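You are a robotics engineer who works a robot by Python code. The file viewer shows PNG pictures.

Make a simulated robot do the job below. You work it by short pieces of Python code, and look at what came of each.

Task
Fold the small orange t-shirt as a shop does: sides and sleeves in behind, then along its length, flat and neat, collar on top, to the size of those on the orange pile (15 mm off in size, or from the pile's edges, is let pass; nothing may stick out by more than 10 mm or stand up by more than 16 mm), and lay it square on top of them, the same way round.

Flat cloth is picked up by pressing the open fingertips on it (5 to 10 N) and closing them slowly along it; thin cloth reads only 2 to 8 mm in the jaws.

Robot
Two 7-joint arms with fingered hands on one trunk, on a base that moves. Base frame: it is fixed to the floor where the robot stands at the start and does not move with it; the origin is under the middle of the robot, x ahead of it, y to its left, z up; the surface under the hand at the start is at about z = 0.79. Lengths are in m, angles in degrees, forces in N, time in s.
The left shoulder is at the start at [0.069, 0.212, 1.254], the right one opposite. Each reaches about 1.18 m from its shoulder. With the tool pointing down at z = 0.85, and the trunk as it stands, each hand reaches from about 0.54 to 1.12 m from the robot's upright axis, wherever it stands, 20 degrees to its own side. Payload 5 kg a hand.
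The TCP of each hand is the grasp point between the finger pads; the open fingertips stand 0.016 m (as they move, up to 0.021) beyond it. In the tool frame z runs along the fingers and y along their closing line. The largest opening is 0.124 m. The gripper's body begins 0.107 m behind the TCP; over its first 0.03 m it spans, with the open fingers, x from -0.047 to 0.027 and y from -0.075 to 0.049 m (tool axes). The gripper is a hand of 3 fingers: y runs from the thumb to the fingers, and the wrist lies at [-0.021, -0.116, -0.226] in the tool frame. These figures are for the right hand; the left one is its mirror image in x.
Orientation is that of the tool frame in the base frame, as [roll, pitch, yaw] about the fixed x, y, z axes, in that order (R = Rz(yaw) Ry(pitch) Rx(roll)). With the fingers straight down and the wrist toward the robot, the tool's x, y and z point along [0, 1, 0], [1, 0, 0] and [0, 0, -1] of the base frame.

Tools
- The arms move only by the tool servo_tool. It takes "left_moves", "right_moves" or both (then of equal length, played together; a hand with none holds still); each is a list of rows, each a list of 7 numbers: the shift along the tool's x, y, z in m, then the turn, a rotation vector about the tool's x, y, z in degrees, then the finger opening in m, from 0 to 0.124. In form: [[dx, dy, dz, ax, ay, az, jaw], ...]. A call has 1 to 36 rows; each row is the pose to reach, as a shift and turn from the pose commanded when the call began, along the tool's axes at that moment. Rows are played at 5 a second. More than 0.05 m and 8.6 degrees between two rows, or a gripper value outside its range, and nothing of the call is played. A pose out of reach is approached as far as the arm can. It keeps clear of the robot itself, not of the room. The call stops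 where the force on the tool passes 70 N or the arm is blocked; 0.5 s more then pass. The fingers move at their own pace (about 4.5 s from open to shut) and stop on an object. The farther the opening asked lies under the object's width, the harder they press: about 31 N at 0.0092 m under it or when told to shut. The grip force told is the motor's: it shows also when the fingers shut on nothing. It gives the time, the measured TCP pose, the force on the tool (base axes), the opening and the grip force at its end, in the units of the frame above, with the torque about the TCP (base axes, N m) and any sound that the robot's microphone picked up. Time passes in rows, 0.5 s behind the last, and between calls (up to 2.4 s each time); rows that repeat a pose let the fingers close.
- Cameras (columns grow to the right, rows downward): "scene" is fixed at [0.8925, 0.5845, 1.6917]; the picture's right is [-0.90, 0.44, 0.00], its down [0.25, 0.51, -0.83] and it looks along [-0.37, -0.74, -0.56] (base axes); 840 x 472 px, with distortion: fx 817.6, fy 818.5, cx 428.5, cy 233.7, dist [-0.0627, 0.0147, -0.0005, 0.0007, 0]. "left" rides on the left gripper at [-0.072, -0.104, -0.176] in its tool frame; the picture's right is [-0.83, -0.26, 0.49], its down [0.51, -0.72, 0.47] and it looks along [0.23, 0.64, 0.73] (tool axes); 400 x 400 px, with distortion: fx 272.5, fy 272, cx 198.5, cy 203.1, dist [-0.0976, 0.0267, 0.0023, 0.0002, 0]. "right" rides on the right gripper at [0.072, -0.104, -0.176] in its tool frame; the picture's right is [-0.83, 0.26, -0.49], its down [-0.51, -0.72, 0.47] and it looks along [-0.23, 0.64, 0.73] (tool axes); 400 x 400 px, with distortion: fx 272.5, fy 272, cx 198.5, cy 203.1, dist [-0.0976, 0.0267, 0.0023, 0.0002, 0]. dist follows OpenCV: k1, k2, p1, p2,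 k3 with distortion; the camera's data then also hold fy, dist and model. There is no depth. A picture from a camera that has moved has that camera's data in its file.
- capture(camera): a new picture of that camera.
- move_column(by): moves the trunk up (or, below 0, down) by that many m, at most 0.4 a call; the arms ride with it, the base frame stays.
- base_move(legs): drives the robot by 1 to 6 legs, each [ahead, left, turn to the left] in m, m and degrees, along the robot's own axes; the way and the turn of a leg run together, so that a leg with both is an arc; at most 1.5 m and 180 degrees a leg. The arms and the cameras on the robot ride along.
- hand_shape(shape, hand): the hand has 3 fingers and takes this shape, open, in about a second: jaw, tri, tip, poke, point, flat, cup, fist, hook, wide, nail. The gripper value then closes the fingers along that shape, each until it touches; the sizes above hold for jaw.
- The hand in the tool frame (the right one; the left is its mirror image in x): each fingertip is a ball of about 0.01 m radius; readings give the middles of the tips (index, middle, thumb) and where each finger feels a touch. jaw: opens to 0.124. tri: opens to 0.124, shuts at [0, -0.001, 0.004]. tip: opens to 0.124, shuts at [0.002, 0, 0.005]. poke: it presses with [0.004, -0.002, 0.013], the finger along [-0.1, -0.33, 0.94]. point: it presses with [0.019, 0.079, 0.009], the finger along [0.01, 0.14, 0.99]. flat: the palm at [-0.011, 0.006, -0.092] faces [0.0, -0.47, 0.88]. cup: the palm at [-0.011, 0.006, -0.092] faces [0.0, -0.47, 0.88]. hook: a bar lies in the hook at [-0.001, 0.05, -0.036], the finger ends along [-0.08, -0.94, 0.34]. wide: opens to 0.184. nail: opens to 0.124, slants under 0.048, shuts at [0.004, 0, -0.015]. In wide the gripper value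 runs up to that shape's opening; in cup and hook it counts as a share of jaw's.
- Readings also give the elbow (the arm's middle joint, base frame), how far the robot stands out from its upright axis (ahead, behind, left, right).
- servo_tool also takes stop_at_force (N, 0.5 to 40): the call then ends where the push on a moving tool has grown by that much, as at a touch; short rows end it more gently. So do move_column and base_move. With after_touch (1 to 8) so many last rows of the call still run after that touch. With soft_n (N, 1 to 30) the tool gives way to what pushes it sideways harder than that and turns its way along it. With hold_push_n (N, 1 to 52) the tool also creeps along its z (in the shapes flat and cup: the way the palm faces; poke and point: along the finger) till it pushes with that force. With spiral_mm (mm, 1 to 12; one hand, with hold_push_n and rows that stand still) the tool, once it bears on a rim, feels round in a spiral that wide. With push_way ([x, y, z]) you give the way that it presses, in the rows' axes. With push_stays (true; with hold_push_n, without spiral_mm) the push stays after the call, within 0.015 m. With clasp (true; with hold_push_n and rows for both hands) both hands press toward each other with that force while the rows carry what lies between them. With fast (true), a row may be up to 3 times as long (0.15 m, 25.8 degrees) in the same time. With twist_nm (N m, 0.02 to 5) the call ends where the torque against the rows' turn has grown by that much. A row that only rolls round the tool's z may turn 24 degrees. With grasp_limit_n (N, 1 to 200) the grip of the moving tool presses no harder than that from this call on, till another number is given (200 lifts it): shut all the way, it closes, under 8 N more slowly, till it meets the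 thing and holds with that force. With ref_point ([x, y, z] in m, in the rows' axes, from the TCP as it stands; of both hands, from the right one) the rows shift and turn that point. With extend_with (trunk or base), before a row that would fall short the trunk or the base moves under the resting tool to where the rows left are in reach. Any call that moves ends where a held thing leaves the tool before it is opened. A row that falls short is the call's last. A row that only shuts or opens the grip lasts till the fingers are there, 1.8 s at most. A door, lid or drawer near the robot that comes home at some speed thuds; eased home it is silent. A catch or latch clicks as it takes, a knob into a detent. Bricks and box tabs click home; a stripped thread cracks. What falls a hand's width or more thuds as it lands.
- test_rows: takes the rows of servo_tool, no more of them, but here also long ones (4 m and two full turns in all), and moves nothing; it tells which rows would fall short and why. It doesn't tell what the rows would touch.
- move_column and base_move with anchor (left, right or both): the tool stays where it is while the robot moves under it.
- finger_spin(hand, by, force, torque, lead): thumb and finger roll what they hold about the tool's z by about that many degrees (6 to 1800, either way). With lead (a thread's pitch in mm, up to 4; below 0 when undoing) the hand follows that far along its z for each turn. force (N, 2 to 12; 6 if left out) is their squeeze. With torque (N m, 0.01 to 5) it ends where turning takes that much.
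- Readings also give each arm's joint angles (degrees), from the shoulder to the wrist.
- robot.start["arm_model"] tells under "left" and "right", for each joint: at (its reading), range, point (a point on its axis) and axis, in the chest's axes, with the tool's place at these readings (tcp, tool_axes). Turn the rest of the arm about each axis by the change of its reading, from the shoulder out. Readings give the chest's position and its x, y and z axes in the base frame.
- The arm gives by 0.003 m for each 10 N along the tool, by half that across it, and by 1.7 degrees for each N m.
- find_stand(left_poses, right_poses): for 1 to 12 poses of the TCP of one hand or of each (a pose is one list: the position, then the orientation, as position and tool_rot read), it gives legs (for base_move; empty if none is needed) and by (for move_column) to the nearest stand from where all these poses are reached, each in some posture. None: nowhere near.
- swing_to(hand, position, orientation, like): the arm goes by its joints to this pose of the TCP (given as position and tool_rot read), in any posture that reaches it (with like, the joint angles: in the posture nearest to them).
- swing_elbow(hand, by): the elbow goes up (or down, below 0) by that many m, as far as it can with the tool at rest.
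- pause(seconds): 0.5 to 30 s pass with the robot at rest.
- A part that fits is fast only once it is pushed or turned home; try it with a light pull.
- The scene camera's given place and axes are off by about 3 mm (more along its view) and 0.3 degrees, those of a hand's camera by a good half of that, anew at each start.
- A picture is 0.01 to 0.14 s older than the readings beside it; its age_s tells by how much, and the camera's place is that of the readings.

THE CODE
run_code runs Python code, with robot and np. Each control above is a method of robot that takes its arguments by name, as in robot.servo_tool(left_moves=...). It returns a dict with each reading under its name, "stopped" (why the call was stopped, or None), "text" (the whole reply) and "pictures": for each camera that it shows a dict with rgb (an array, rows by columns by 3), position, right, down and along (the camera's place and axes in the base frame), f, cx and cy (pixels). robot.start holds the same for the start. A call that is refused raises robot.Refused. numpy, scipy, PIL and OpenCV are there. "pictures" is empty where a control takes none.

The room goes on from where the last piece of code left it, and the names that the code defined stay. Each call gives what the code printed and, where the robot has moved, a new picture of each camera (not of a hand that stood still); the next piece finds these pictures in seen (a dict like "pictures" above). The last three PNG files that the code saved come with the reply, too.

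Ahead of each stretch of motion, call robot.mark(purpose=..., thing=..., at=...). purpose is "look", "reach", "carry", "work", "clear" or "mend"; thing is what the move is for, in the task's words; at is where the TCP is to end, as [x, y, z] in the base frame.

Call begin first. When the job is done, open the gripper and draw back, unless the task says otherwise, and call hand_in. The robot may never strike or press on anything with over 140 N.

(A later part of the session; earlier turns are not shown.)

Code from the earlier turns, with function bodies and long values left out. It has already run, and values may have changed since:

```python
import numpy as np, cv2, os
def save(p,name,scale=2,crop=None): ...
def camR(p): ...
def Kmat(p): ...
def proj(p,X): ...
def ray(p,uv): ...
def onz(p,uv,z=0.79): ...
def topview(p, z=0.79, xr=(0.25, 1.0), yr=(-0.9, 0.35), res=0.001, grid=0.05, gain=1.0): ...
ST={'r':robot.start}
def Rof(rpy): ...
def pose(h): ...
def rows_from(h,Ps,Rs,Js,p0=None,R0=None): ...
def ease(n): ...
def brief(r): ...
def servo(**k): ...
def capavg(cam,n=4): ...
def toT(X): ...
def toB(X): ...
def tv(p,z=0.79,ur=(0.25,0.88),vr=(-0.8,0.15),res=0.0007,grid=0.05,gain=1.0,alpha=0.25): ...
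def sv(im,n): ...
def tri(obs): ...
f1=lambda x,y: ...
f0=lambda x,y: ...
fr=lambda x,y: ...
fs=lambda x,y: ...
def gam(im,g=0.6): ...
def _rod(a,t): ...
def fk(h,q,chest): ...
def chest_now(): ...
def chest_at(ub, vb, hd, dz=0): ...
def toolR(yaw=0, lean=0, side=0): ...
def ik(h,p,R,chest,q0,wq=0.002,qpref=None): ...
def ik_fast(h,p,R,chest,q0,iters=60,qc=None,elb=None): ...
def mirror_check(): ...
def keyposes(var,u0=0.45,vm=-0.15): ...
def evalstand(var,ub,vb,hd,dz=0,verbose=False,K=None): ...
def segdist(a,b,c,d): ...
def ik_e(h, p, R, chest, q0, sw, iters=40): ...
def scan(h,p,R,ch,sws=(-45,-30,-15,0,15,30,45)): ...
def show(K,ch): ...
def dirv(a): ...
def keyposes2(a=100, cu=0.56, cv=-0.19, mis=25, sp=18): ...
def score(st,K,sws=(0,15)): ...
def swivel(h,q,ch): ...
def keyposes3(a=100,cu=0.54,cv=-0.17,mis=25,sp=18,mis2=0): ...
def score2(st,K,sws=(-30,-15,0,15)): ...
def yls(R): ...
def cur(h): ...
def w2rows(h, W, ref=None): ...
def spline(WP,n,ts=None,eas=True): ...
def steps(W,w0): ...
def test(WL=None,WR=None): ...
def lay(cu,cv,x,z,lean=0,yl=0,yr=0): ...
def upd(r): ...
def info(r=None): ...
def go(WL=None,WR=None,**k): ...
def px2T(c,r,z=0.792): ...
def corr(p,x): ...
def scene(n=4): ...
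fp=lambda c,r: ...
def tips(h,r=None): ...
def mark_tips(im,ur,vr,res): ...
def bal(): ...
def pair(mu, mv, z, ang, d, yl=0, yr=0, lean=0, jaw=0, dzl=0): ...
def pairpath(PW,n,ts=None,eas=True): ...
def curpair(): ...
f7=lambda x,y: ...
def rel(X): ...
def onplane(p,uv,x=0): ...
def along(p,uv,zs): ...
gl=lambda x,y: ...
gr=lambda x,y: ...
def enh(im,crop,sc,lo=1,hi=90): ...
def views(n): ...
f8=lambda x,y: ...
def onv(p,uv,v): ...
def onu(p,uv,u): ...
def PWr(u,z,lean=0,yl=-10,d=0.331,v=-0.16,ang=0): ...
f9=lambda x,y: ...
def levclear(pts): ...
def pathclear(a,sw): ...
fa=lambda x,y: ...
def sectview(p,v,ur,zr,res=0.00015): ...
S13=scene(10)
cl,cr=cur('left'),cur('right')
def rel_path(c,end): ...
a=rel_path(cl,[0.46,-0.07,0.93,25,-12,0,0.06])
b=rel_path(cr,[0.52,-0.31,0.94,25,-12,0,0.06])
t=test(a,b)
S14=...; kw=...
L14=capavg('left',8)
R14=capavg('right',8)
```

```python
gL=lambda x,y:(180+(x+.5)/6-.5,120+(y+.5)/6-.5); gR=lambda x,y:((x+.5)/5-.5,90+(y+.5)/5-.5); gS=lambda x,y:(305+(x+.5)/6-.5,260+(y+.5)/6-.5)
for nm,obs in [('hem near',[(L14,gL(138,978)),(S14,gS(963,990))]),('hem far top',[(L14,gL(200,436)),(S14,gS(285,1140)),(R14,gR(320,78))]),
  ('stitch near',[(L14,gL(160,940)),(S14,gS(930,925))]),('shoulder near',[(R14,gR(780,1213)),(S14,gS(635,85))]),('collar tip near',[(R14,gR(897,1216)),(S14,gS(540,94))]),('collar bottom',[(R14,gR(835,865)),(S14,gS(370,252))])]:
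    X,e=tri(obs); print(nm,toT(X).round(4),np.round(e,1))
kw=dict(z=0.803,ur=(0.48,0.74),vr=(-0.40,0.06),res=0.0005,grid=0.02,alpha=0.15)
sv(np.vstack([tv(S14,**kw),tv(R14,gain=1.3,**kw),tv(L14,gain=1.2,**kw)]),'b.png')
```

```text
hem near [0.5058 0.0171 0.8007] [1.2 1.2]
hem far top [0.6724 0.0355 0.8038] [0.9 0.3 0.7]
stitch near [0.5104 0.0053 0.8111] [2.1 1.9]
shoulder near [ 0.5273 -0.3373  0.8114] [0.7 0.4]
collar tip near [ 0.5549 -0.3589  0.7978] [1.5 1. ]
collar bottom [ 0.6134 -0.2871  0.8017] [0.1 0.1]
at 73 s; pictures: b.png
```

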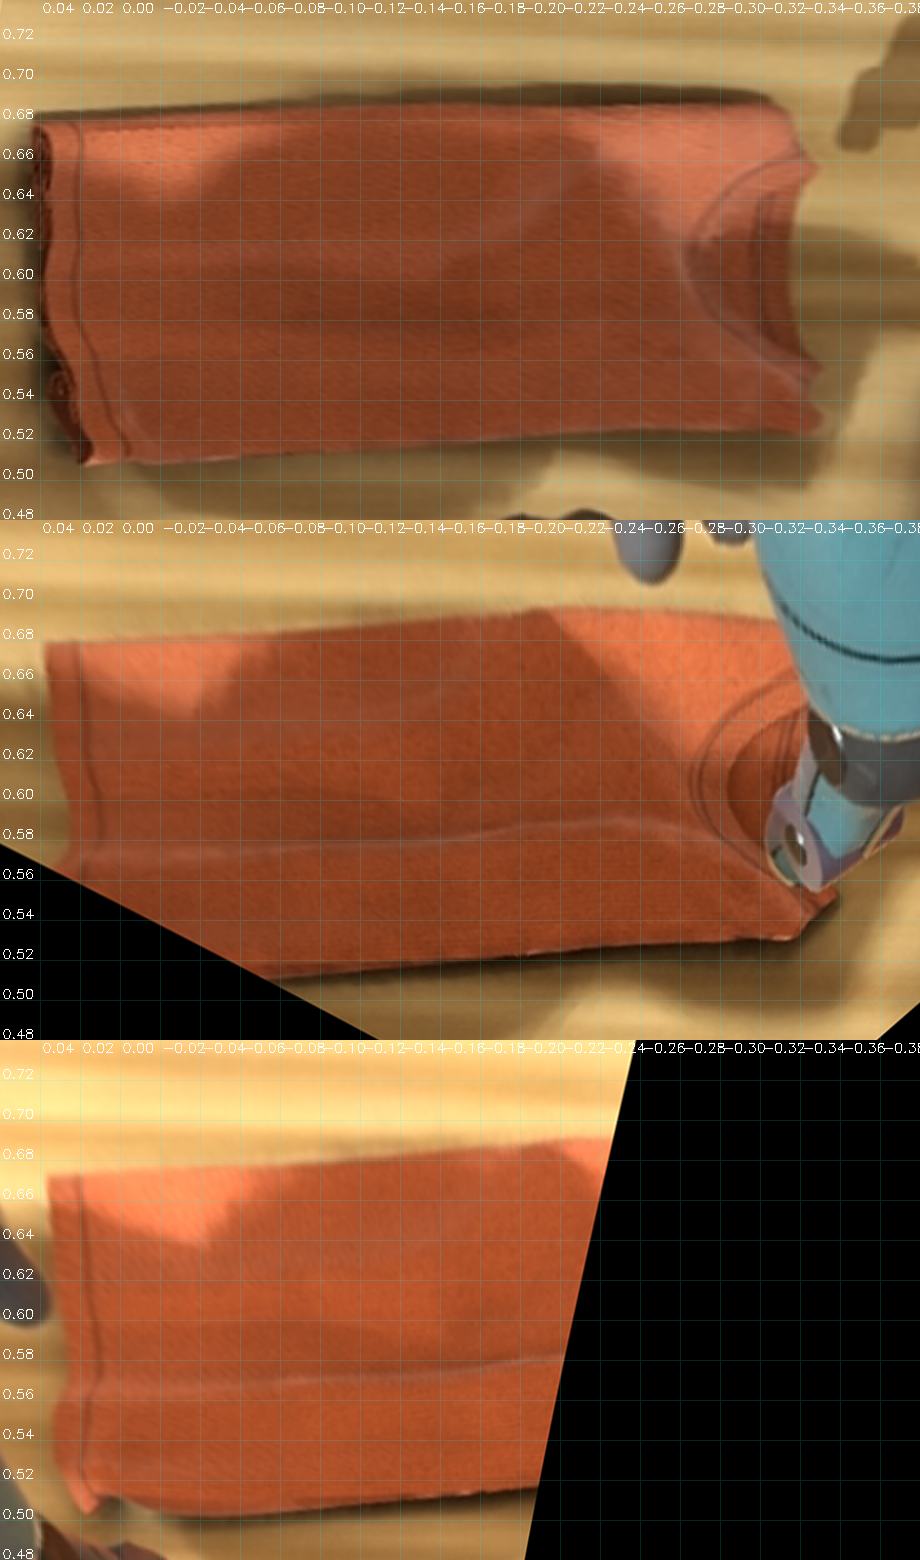

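```python
def pair2(mu,mv,z,ang,d,sp=0,tilt=0,lean=0,jaw=0):
    l=dirv(ang+90); c=np.array([mu,mv,z])
    return np.r_[c+l*d/2,ang-sp,lean,-tilt,jaw],np.r_[c-l*d/2,ang+sp,lean,tilt,jaw]
def pp2(PW,n,ts=None,eas=True):
    o=[pair2(*p) for p in spline(PW,n,ts,eas)]
    return np.array([x[0] for x in o]),np.array([x[1] for x in o])
def tq(a,b):
    return [l[:260] for l in robot.test_rows(left_moves=w2rows('left',a),right_moves=w2rows('right',b))['text'].split('\n') if 'fingertips' not in l and not l.startswith('at ')]
cl,cr=cur('left'),cur('right')
for sp,tilt in [(0,0),(0,8),(0,12),(0,16),(6,8),(6,12),(10,10),(10,15),(18,0),(0,22)]:
    l,r_=pair2(0.6035,-0.153,0.815,93.5,0.118,sp,tilt,0,0.06)
    l1,r1=pair2(0.6035,-0.153,0.87,88,0.15,sp,tilt,0,0.06)
    a=spline([cl,l1,l],16,[0,2,3]); b=spline([cr,r1,r_],16,[0,2,3])
    print(sp,tilt,tq(a,b))
```

```text
0 0 ['every row is in reach']
0 8 ['every row is in reach']
0 12 ['every row is in reach']
0 16 ['every row is in reach']
6 8 ['every row is in reach']
6 12 ['every row is in reach']
10 10 ['every row is in reach']
10 15 ['every row is in reach']
18 0 ['every row is in reach']
0 22 ['every row is in reach']
at 73 s; pictures: scene
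```

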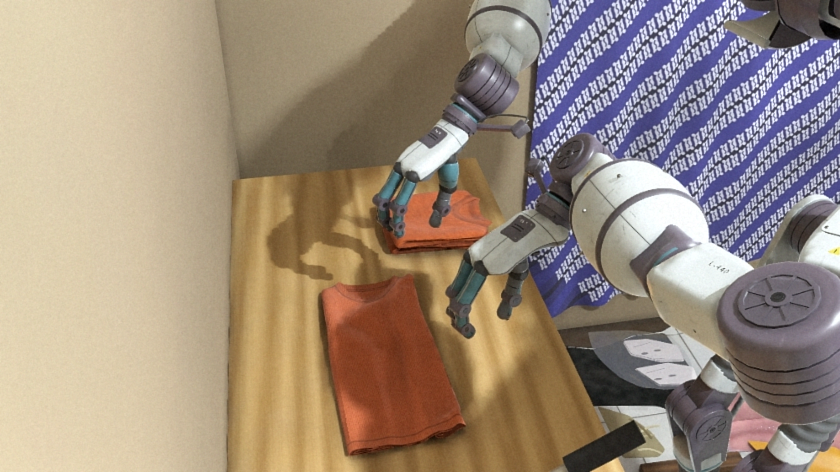

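```python
D=0.111; SP=4; TL=11
def P2(mu,mv,z,ang,lean=0,jaw=0,d=D): return [mu,mv,z,ang,d,SP,TL,lean,jaw]
l,r_=pair2(*P2(0.6035,-0.153,0.815,93.5,-1.4,0.06)); l1,r1=pair2(*P2(0.595,-0.153,0.87,88,-2,0.06,0.14))
a0=spline([cl,l1,l],8,[0,2,3]); b0=spline([cr,r1,r_],8,[0,2,3])
for lean in [0,20,30,40]:
    a1,b1=pp2([P2(0.6035,-0.153,0.815,93.5),P2(0.60,-0.27,0.95,88),P2(0.54,-0.38,1.04,55),P2(0.37,-0.4975,1.05,0)],16,[0,1,2,3.5])
    a2,b2=pp2([P2(0.37,-0.4975,1.05,0),P2(0.36,-0.4975,1.0,0),P2(0.47,-0.4975,0.89,0,lean*0.7),P2(0.525,-0.4975,0.858,0,lean)],12,[0,0.5,2,2.7])
    print(lean,tq(np.vstack([a0,a1,a2]),np.vstack([b0,b1,b2])))
K=[('E1',{'left':([0.36,-0.442,1.03],toolR(-SP,0,-TL)),'right':([0.36,-0.553,1.03],toolR(SP,0,TL))}),
   ('E2',{'left':([0.525,-0.442,0.858],toolR(-SP,35,-TL)),'right':([0.525,-0.553,0.858],toolR(SP,35,TL))}),
   ('D',{'left':([0.548,-0.157,0.815],toolR(93.5-SP,0,-TL)),'right':([0.659,-0.15,0.815],toolR(93.5+SP,0,TL))})]
for hd in [11.9,3,-6]:
    print(hd); show(K,chest_at(-0.112,-0.118,hd))
```

```text
0 ['every row is in reach']
20 ['every row is in reach']
30 ['every row is in reach']
40 ['every row is in reach']
11.9
E1 l    9(j2)  |   11(j2)  |   11(j2)  |   10(j2)  |    8(j2)  |    4(j2)  |    0(j2) 
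E1 r   10(j4)  |   10(j4)  |   10(j4)  |   10(j4)  |   10(j4)  | -112(j3)  |  -98(j3) 
E2 l    0(j2)  |    1(j2)  |    2(j2)  |    1(j2)  |    0(j2)  |   -3(j2)  |   -7(j2) 
E2 r   13(j6)  |   22(j6)  |   32(j6)  |   43(j6)  |   54(j6)  |    8(j3)  |  -15(j3) 
D l   -4(j6)  |   -2(j6)  |    3(j6)  |    5(j7)  |    0(j7)  |   -2(j7)  |   -2(j7) 
D r   26(j6)  |   34(j6)  |   42(j6)  |   44(j5)  |   29(j5)  |   12(j5)  |   -5(j5) 
3
E1 l    7(j6)  |   11(j6)  |   18(j6)  |   18(j2)  |   16(j2)  |   12(j2)  |    6(j2) 
E1 r   12(j4)  |   12(j4)  |   12(j4)  |   12(j4)  |   12(j4)  |  -87(j3)  |  -74(j3) 
E2 l   10(j2)  |   12(j2)  |   13(j2)  |   12(j2)  |   10(j2)  |    7(j2)  |    3(j2) 
E2 r   14(j6)  |   23(j6)  |   33(j6)  |   43(j6)  |   45(j3)  |   16(j3)  |   -4(j3) 
D l   -7(j6)  |   -4(j6)  |    0(j6)  |    1(j7)  |   -3(j7)  |   -6(j7)  |   -7(j7) 
D r   27(j6)  |   33(j6)  |   40(j6)  |   42(j5)  |   27(j5)  |   10(j5)  |   -6(j5) 
-6
E1 l    4(j6)  |    8(j6)  |   15(j6)  |   23(j6)  |   24(j2)  |   20(j2)  |   14(j2) 
E1 r   15(j4)  |   15(j4)  |   15(j4)  |   -5(j3)  |  -62(j3)  |  -48(j3)  |  -48(j3) 
E2 l   20(j2)  |   23(j2)  |   24(j2)  |   24(j2)  |   22(j2)  |   18(j2)  |   10(j3) 
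E2 r   16(j6)  |   24(j6)  |   33(j6)  |   43(j6)  |   41(j3)  |   19(j3)  |    1(j3) 
D l  -10(j6)  |   -7(j6)  |   -1(j6)  |   -3(j7)  |   -8(j7)  |  -11(j7)  |  -12(j7) 
D r   25(j2)  |   27(j2)  |   29(j2)  |   29(j2)  |   25(j5)  |    9(j5)  |   -6(j5)
at 73 s; pictures: scene
```

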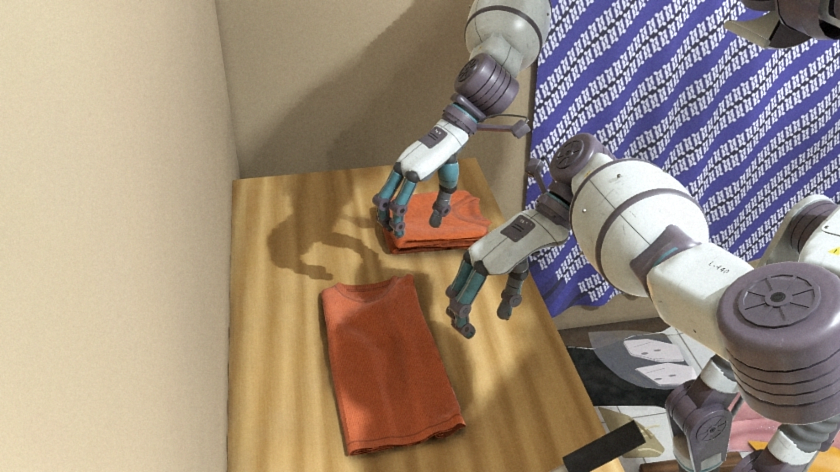

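```python
cl,cr=cur('left'),cur('right')
l,r_=pair2(*P2(0.6035,-0.153,0.835,93.5,-1.4,0.06)); l1,r1=pair2(*P2(0.59,-0.16,0.885,80,-3,0.06,0.15))
a=spline([cl,l1,l],20,[0,2,3]); b=spline([cr,r1,r_],20,[0,2,3])
def camsep(a,b):
    return min(np.linalg.norm((toB(x[:3])+toolR(*x[3:6]).apply([-0.075,-0.108,-0.182]))-(toB(y[:3])+toolR(*y[3:6]).apply([0.075,-0.108,-0.182]))) for x,y in zip(a,b))
print(steps(a,cl),steps(b,cr),camsep(a,b),pathclear(a,-5),pathclear(a,-20),levclear(fk('left',ST['r']['left_joint angles'],chest_now())[2]))
t=tq(a,b); print(t)
if 'every row' in t[0]:
    robot.mark(purpose='reach',thing='small orange t-shirt',at=toB([r_[0],r_[1],0.815]).tolist())
    go(a,b)
    S15,L15,R15=views(15)
    kw=dict(z=0.803,ur=(0.48,0.74),vr=(-0.40,0.06),res=0.0005,grid=0.02,alpha=0.15)
    sv(np.vstack([mark_tips(tv(p,gain=g,**kw),kw['ur'],kw['vr'],kw['res']) for p,g in((S15,1),(R15,1.3),(L15,1.2))]),'b.png')
```

```text
(np.float64(0.0098), np.float64(4.7)) (np.float64(0.0207), np.float64(5.8)) 0.049120536630624524 ([85, 82, 93, 105, 113], 2) ([48, 39, 54, 75, 90], -5) 0.0970636562356864
['every row is in reach']
clock: 77.9
left_force: [-0.4, 0.3, 0.3]
left_ft_torque: [-0.07, -0.05, -0.04]
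left_opening: 0.059
left_gripper_force: 0.1
left_fingertips: [[-0.0093, 0.0385, 0.0055], [0.0159, 0.0387, 0.0047], [-0.0005, -0.041, 0.0052]]
left_joint angles: [79.2, -3.6, -95.2, 75.5, 42.8, -113.8, 160.6]
right_force: [0.0, 0.0, 0.4]
right_ft_torque: [-0.02, -0.02, 0.01]
right_opening: 0.0595
right_gripper_force: 0.1
right_fingertips: [[0.0092, 0.0396, 0.0056], [-0.0157, 0.0398, 0.0049], [-0.0012, -0.0413, 0.0038]]
right_joint angles: [83.2, 36.2, -88.2, 60.6, 121.9, -66.0, -72.0]
stops so far: 1
left pose [0.549, -0.1562, 0.8349, 89.6081, -1.5701, -11.1042, 0.059] elbow [0.308 0.12  1.135] swivel -13
right pose [0.6589, -0.1502, 0.8349, 97.4669, -1.1771, 11.2024, 0.0595] elbow [ 0.387 -0.488  1.194] swivel 1
at 78 s; pictures: scene, right, left, h.png, b.png
```

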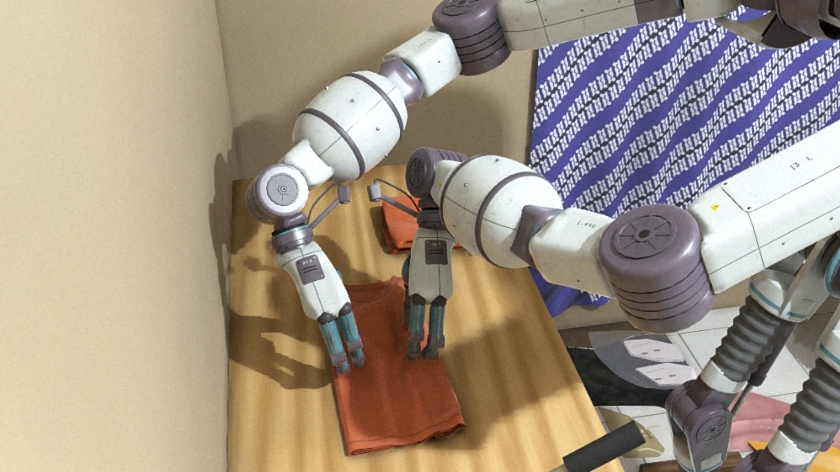

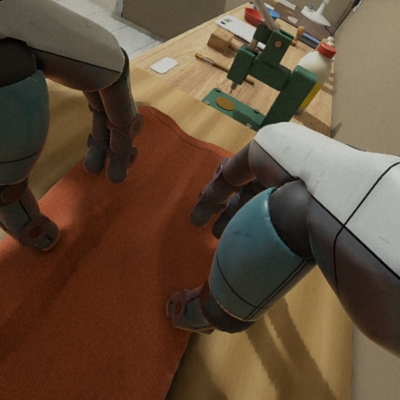

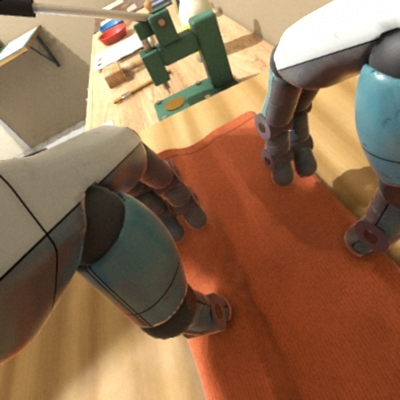

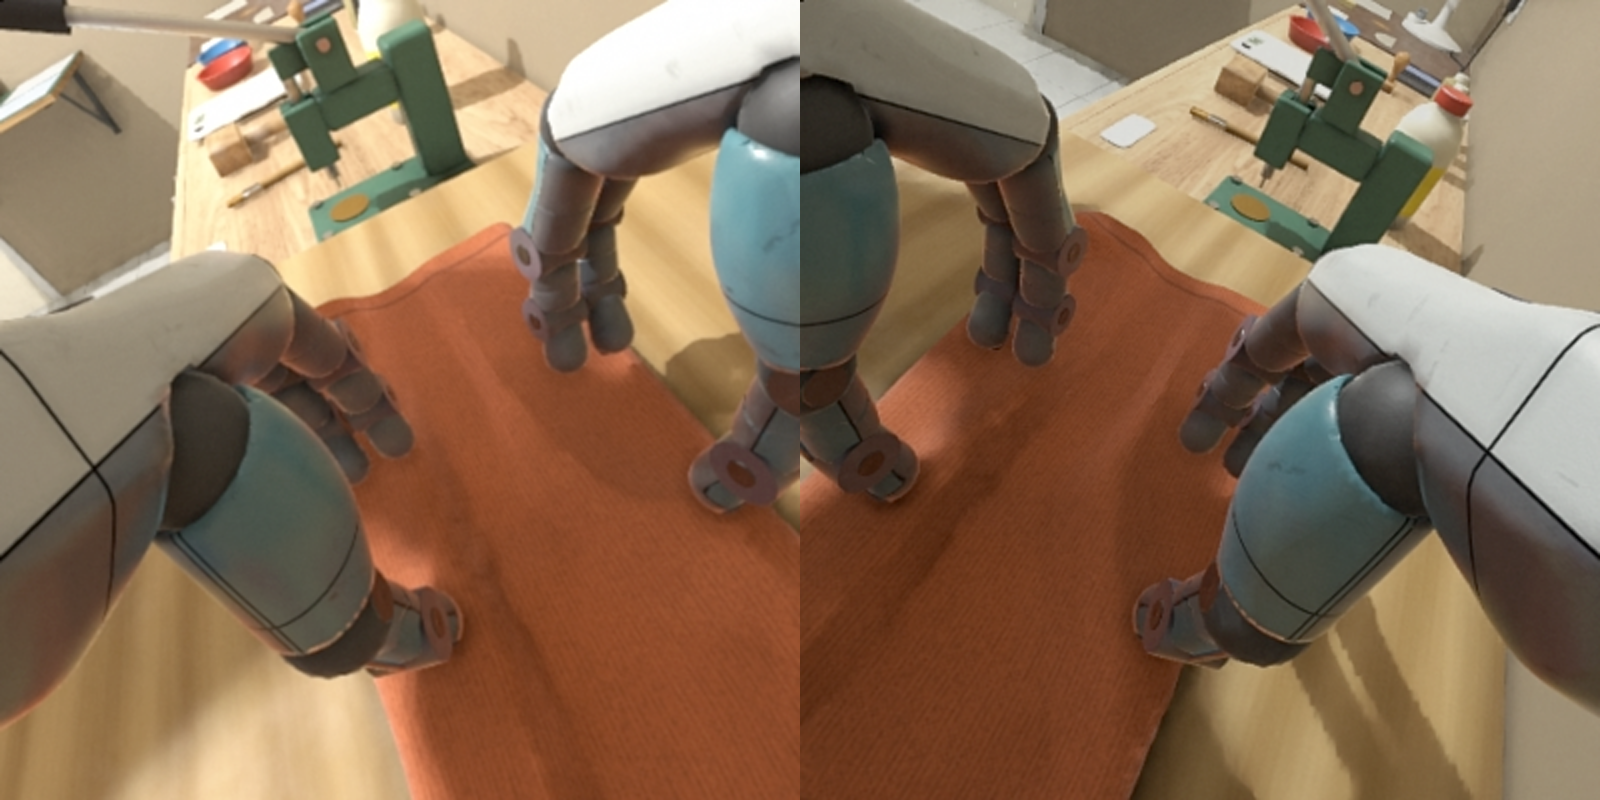

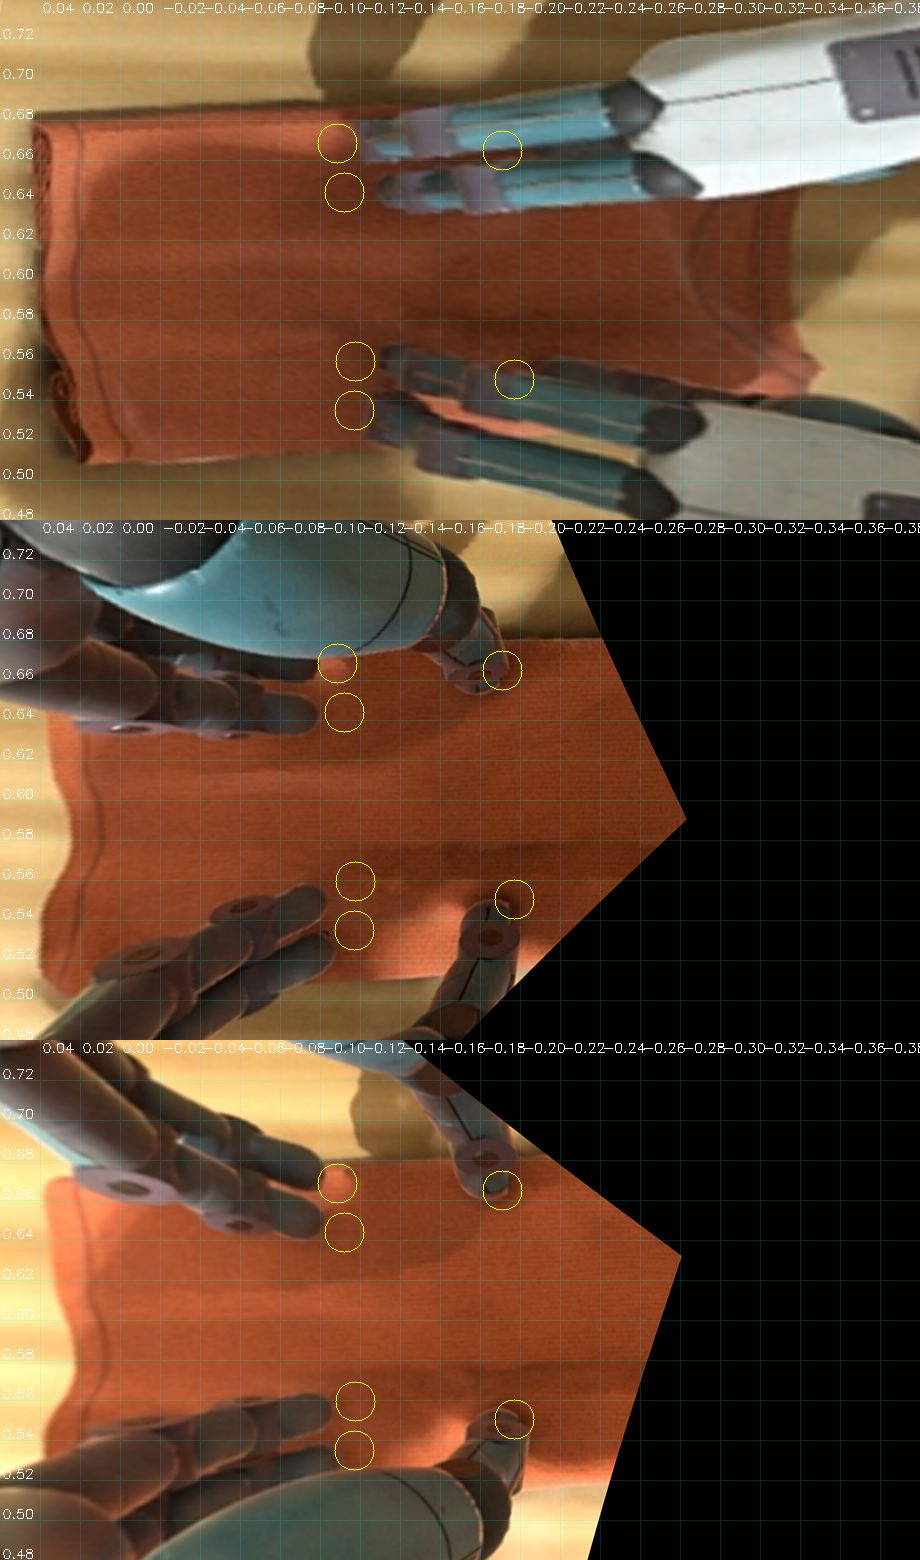

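```python
cl,cr=cur('left'),cur('right')
l,r_=pair2(*P2(0.5975,-0.153,0.819,93.5,-1.4,0.06,0.112))
a=np.vstack([spline([cl,l],4),[l]*5]); b=np.vstack([spline([cr,r_],4),[r_]*5])
robot.mark(purpose='reach',thing='small orange t-shirt',at=toB([r_[0],r_[1],0.814]).tolist())
go(a[:4],b[:4])
rl=[[0,0,0.002,0,0,0,0.06]]*6
r=servo(left_moves=rl,right_moves=rl,hold_push_n=7); info(); bal()
print(toT(tips('left')).round(4),toT(tips('right')).round(4))
S16,L16,R16=views(16)
```

```text
clock: 79.2
left_force: [-0.1, 0.2, 0.7]
left_ft_torque: [-0.07, -0.01, -0.04]
left_opening: 0.059
left_gripper_force: 0.1
left_fingertips: [[-0.0093, 0.0385, 0.0055], [0.0159, 0.0387, 0.0047], [-0.0005, -0.041, 0.0052]]
left_joint angles: [78.5, -3.3, -96.2, 75.8, 42.8, -112.6, 161.6]
right_force: [0.3, 0.0, 0.4]
right_ft_torque: [-0.04, 0.03, 0.03]
right_opening: 0.0595
right_gripper_force: 0.1
right_fingertips: [[0.0092, 0.0396, 0.0056], [-0.0157, 0.0398, 0.0049], [-0.0012, -0.0413, 0.0038]]
right_joint angles: [81.7, 36.0, -87.7, 60.3, 121.8, -65.1, -73.1]
stops so far: 1
left pose [0.5417, -0.1566, 0.8194, 89.5118, -1.0794, -11.102, 0.059] elbow [0.306 0.122 1.128] swivel -13
right pose [0.6532, -0.1499, 0.8184, 97.4919, -1.5701, 11.1042, 0.0595] elbow [ 0.383 -0.488  1.183] swivel 1
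clock: 81.0
left_force: [-0.8, 0.4, 7.1]
left_mean force: [-0.46, 0.18, 4.99]
left_ft_torque: [-0.05, 0.04, -0.04]
left_opening: 0.0595
left_gripper_force: 0.0
left_fingertips: [[-0.0093, 0.0385, 0.0055], [0.0159, 0.0387, 0.0047], [0.0002, -0.0415, 0.0031]]
left_joint angles: [78.1, -3.6, -96.3, 74.9, 42.4, -112.1, 161.3]
right_force: [1.0, 0.0, 6.3]
right_mean force: [0.78, -0.11, 5.17]
right_ft_torque: [-0.06, -0.09, 0.01]
right_opening: 0.0601
right_gripper_force: 0.1
right_fingertips: [[0.0092, 0.0396, 0.0056], [-0.0151, 0.0386, 0.0031], [0.0003, -0.0417, 0.0033]]
right_joint angles: [81.1, 35.7, -87.4, 59.8, 121.6, -64.8, -73.6]
stops so far: 1
left pose [0.5424, -0.1564, 0.8137, 89.5099, -1.0798, -11.002, 0.0595] elbow [0.304 0.119 1.125] swivel -13
right pose [0.6519, -0.149, 0.8116, 97.4784, -1.6693, 10.9047, 0.0601] elbow [ 0.382 -0.486  1.179] swivel 1
left F tool [-0.5  0.3 -7.1] T tool [0.07 0.02 0.03] cop x,y mm [ 3. -9.]
right F tool [ 0.2  0.3 -6.4] T tool [ 0.05 -0.1  -0.  ] cop x,y mm [-15.  -8.]
[[ 0.5529 -0.1179  0.8108]
 [ 0.5281 -0.1174  0.8068]
 [ 0.5425 -0.1978  0.8098]] [[ 0.6367 -0.1109  0.809 ]
 [ 0.661  -0.1087  0.8068]
 [ 0.6564 -0.1903  0.8072]]
at 81 s; pictures: scene, right, left, h.png
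```

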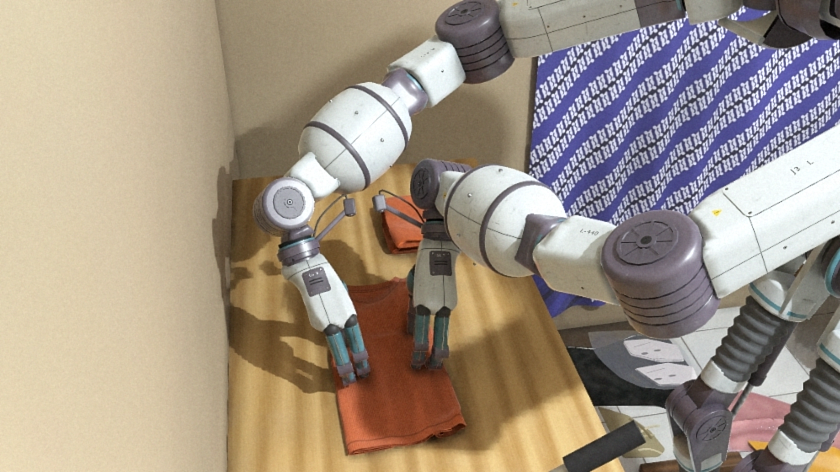

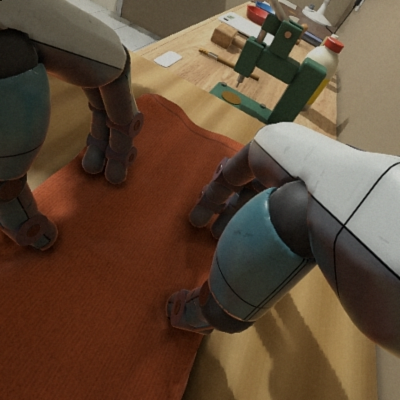

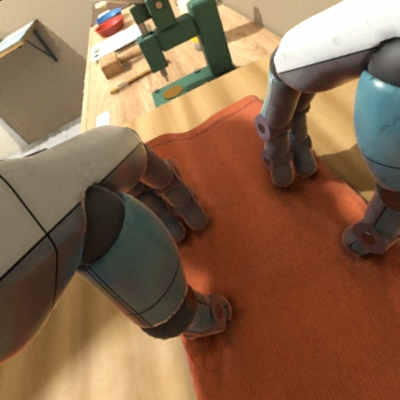

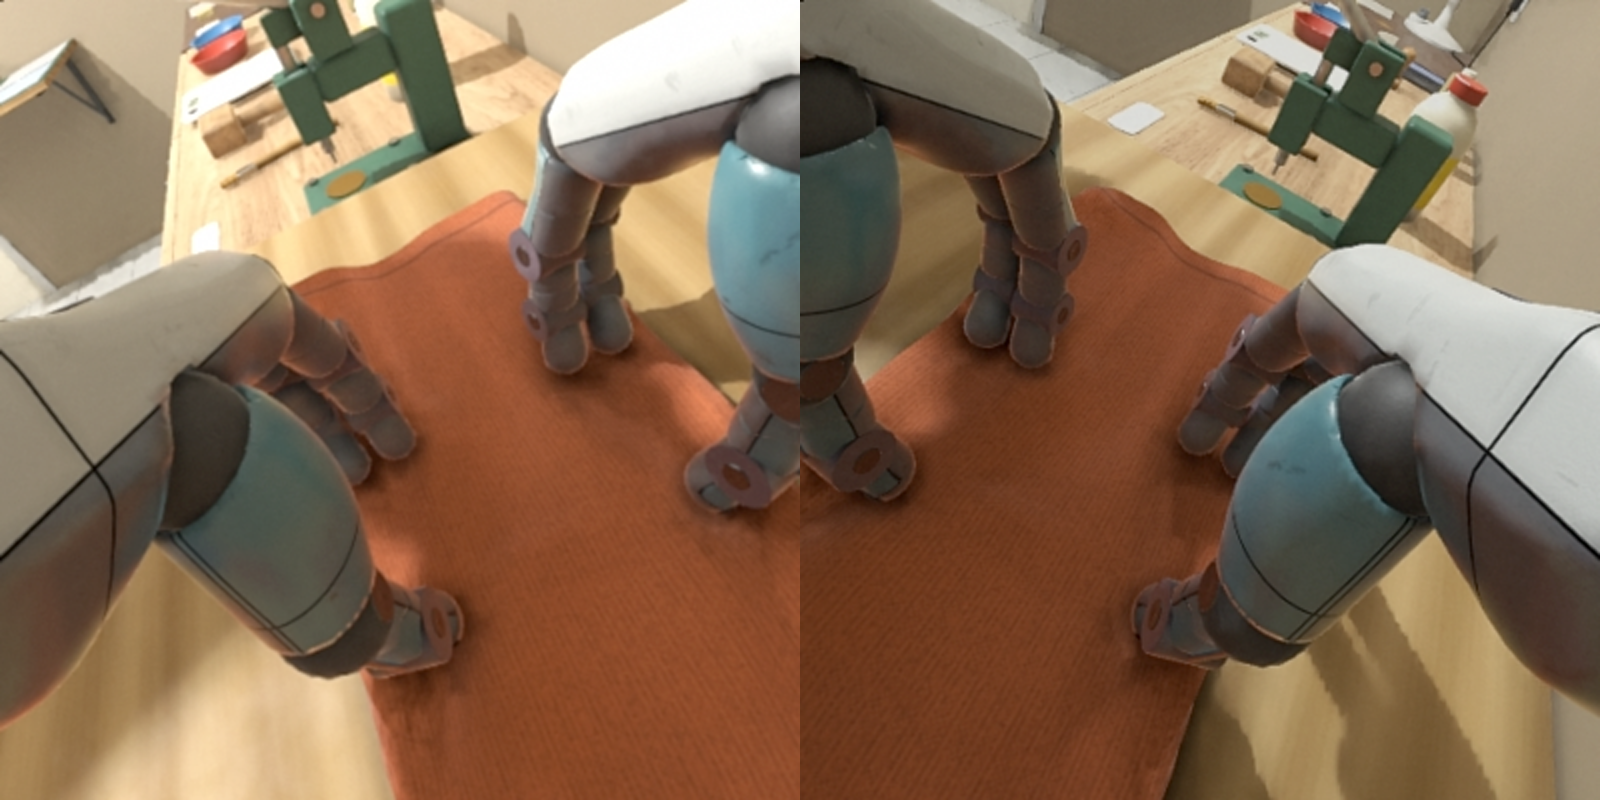

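```python
js=[0.06,0.056,0.052,0.048,0.044,0.040,0.036,0.032,0.028,0.024,0.020,0.016,0.0,0.0,0.0]
ln=np.interp(js,[0.016,0.03,0.06],[-2.2,-1.0,0])
rl=[[0,0,0,float(x),0,0,j_] for x,j_ in zip(ln,js)]
robot.mark(purpose='work',thing='small orange t-shirt',at=ST['r']['right_position'])
r=servo(left_moves=rl,right_moves=rl,hold_push_n=7,grasp_limit_n=16); info(); bal()
S17,L17,R17=views(17)
save(S17,'a.png',5,(290,260,510,472))
kw=dict(z=0.803,ur=(0.48,0.74),vr=(-0.40,0.06),res=0.0005,grid=0.02,alpha=0.15)
sv(np.vstack([mark_tips(tv(p,gain=g,**kw),kw['ur'],kw['vr'],kw['res']) for p,g in ((S17,1),(R17,1.3),(L17,1.2))]),'b.png')
```

```text
clock: 84.9
left_force: [1.0, 0.8, 5.6]
left_mean force: [0.48, 1.46, 7.91]
left_ft_torque: [-0.03, 0.01, -0.06]
left_opening: 0.0151
left_gripper_force: 16.3
left_fingertips: [[-0.009, 0.0139, 0.0044], [0.0145, 0.0164, 0.0034], [-0.0016, -0.0076, 0.0011]]
left_joint angles: [78.1, -4.7, -97.2, 73.3, 41.7, -113.2, 161.0]
right_force: [0.2, 1.4, 8.9]
right_mean force: [0.25, 0.93, 7.98]
right_ft_torque: [0.05, -0.11, 0.04]
right_opening: 0.0161
right_gripper_force: 16.4
right_fingertips: [[0.0091, 0.0147, 0.0033], [-0.0141, 0.0173, 0.003], [0.0026, -0.009, 0.0005]]
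right_joint angles: [79.8, 36.1, -85.8, 59.7, 122.8, -64.6, -75.3]
stops so far: 1
left pose [0.5428, -0.1559, 0.8117, 89.5806, -3.4333, -11.2204, 0.0151] elbow [0.304 0.11  1.124] swivel -12
right pose [0.6514, -0.1483, 0.81, 97.163, -3.9316, 10.6253, 0.0161] elbow [ 0.378 -0.49   1.172] swivel -0
left F tool [-1.8  1.4 -5.3] T tool [ 0.04 -0.    0.05] cop x,y mm [-0. -8.]
right F tool [ 1.6  2.  -8.6] T tool [-0.06 -0.1  -0.06] cop x,y mm [-11.   6.]
at 85 s; pictures: scene, right, left, h.png, a.png, b.png
```

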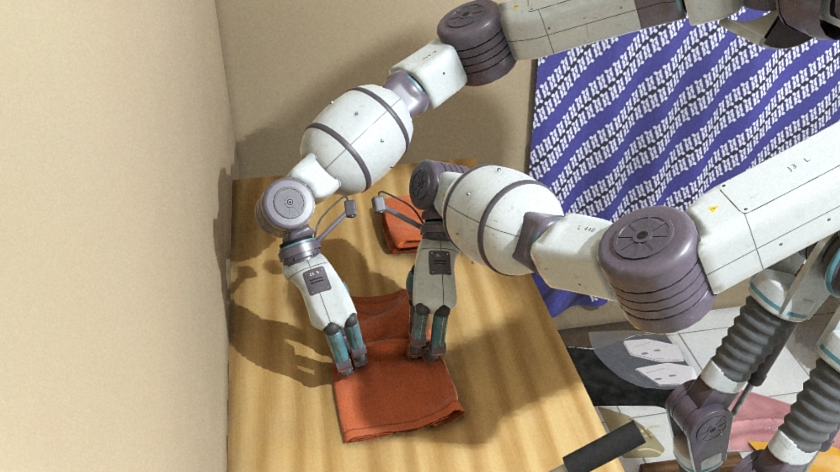

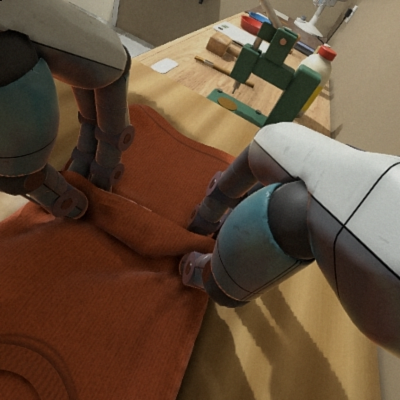

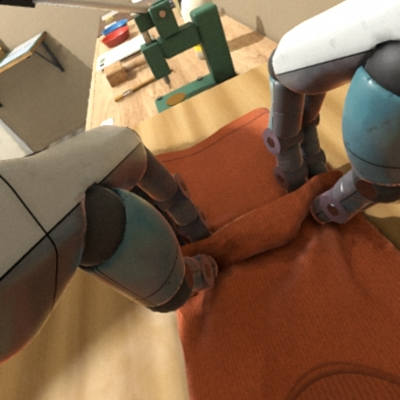

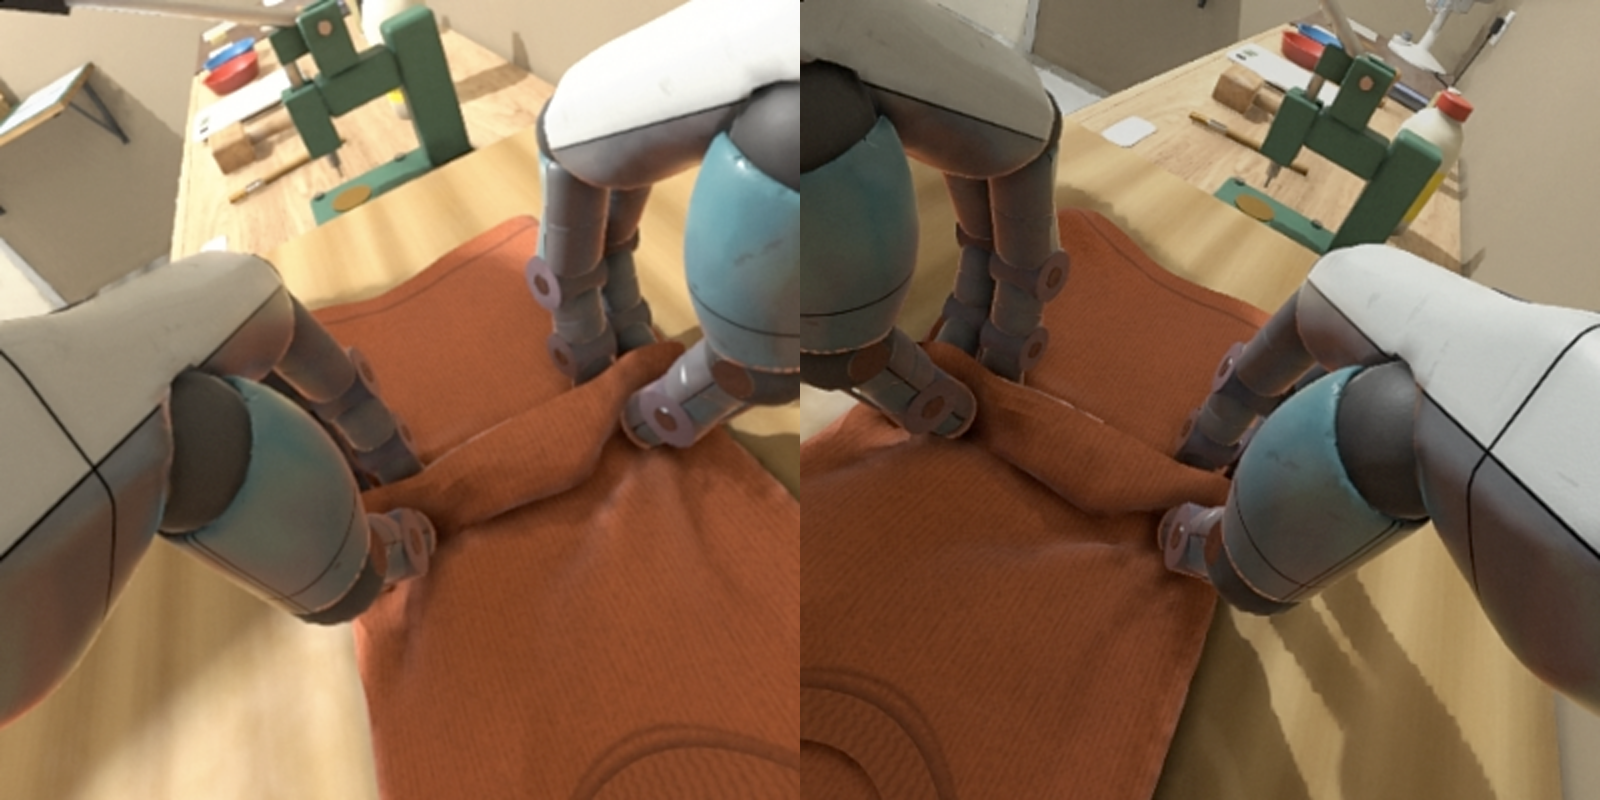

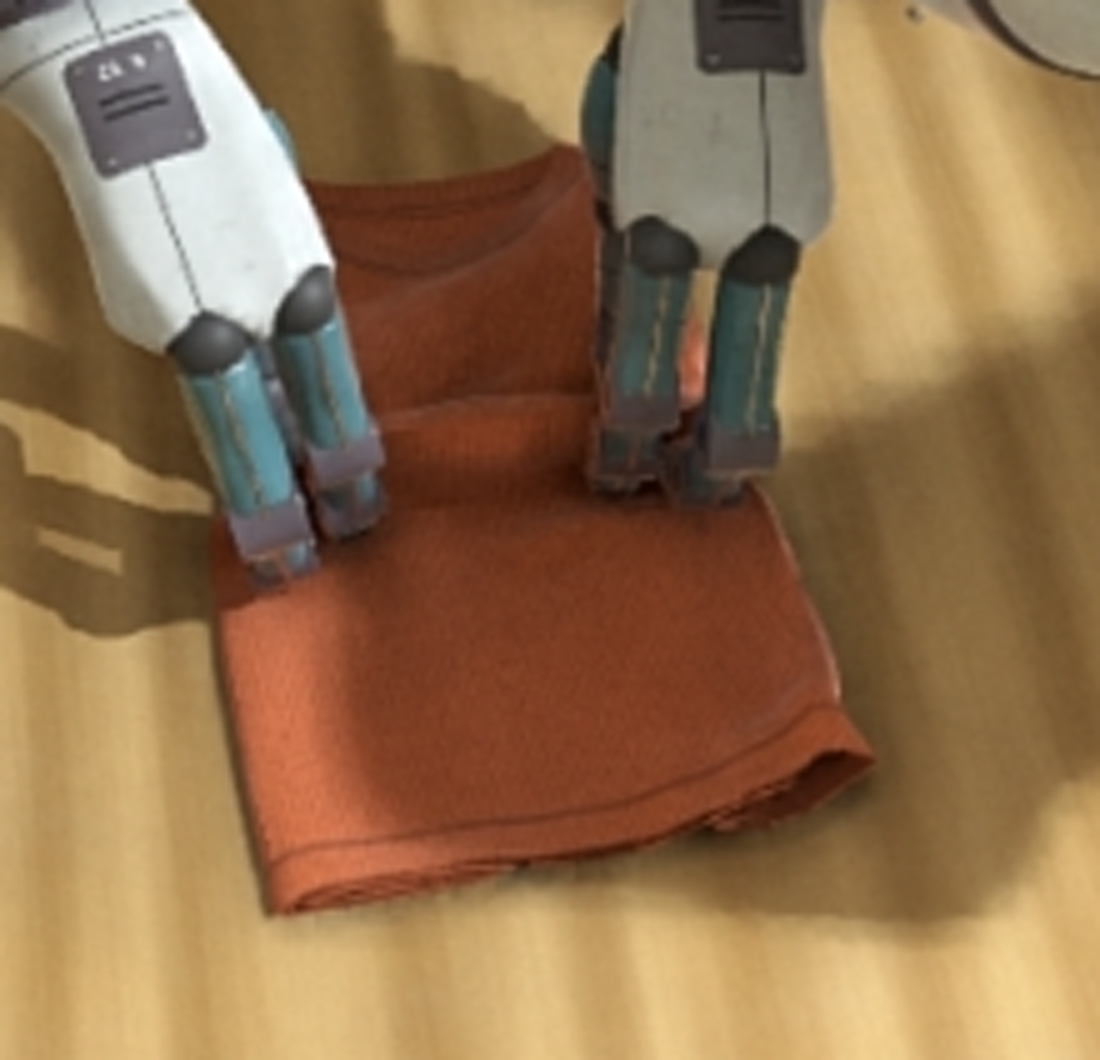

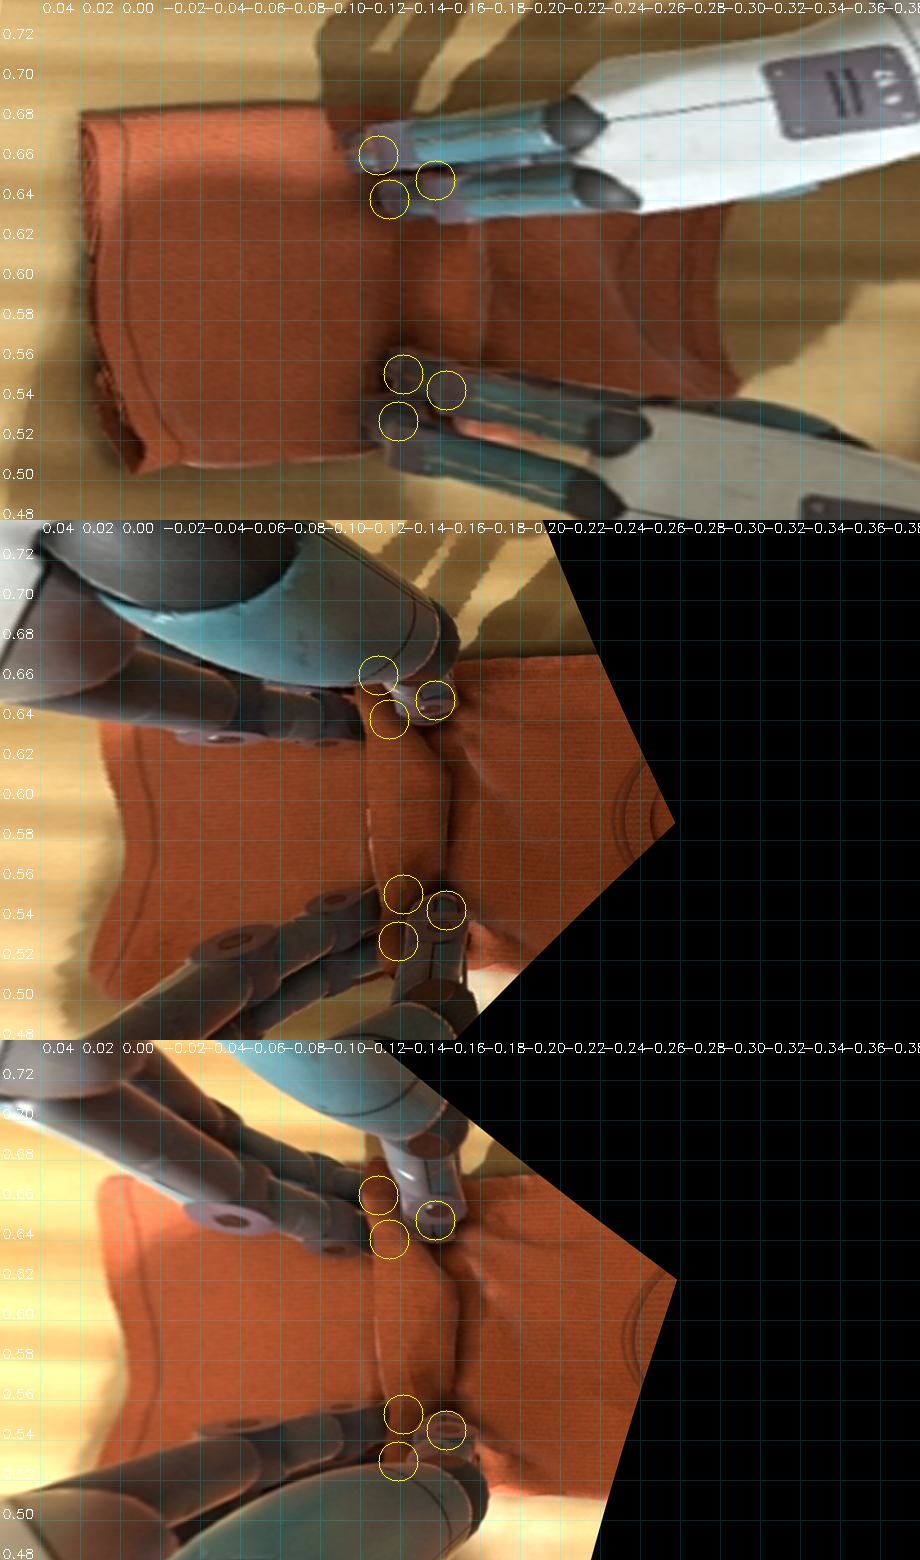

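```python
cl,cr=cur('left'),cur('right')
D=0.1095
PW=[P2(0.597,-0.152,0.811,94,-3.5,0,D),P2(0.598,-0.172,0.85,93.5,-3,0,D),P2(0.60,-0.27,0.955,90,-2,0,D),P2(0.585,-0.335,1.035,78,0,0,D)]
a,b=pp2(PW,18,[0,0.045,0.19,0.30])
print(steps(a,cl),steps(b,cr),camsep(a,b))
t=tq(a,b); print(t)
if 'every row' in t[0]:
    robot.mark(purpose='work',thing='small orange t-shirt',at=toB(b[-1][:3]).tolist())
    go(a,b)
    S18,L18,R18=views(18)
    save(S18,'a.png',5,(260,110,500,380))
```

```text
(np.float64(0.0206), np.float64(2.1)) (np.float64(0.0214), np.float64(2.1)) 0.046967286692347295
['every row is in reach']
clock: 89.2
left_force: [-0.2, 0.3, -0.1]
left_ft_torque: [-0.04, -0.01, -0.03]
left_opening: 0.0146
left_gripper_force: 15.8
left_fingertips: [[-0.009, 0.0139, 0.0044], [0.0147, 0.015, 0.0032], [-0.0007, -0.0081, 0.0017]]
left_joint angles: [98.8, -17.5, -95.7, 76.0, 60.7, -114.8, 156.0]
right_force: [0.1, 0.2, 0.0]
right_ft_torque: [-0.05, 0.02, 0.03]
right_opening: 0.0088
right_gripper_force: 16.0
right_fingertips: [[0.0072, 0.0136, 0.0044], [-0.0171, 0.0142, 0.0027], [0.0, -0.0093, 0.002]]
right_joint angles: [93.3, 62.1, -84.6, 81.2, 122.2, -70.8, -55.8]
stops so far: 1
left pose [0.5329, -0.3241, 1.0313, 74.3811, 0.0982, -10.9, 0.0146] elbow [0.346 0.012 1.292] swivel -0
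right pose [0.6381, -0.3465, 1.0308, 82.2196, 0.0981, 11.3, 0.0088] elbow [ 0.292 -0.664  1.295] swivel 0
at 90 s; pictures: scene, right, left, h.png, a.png
```

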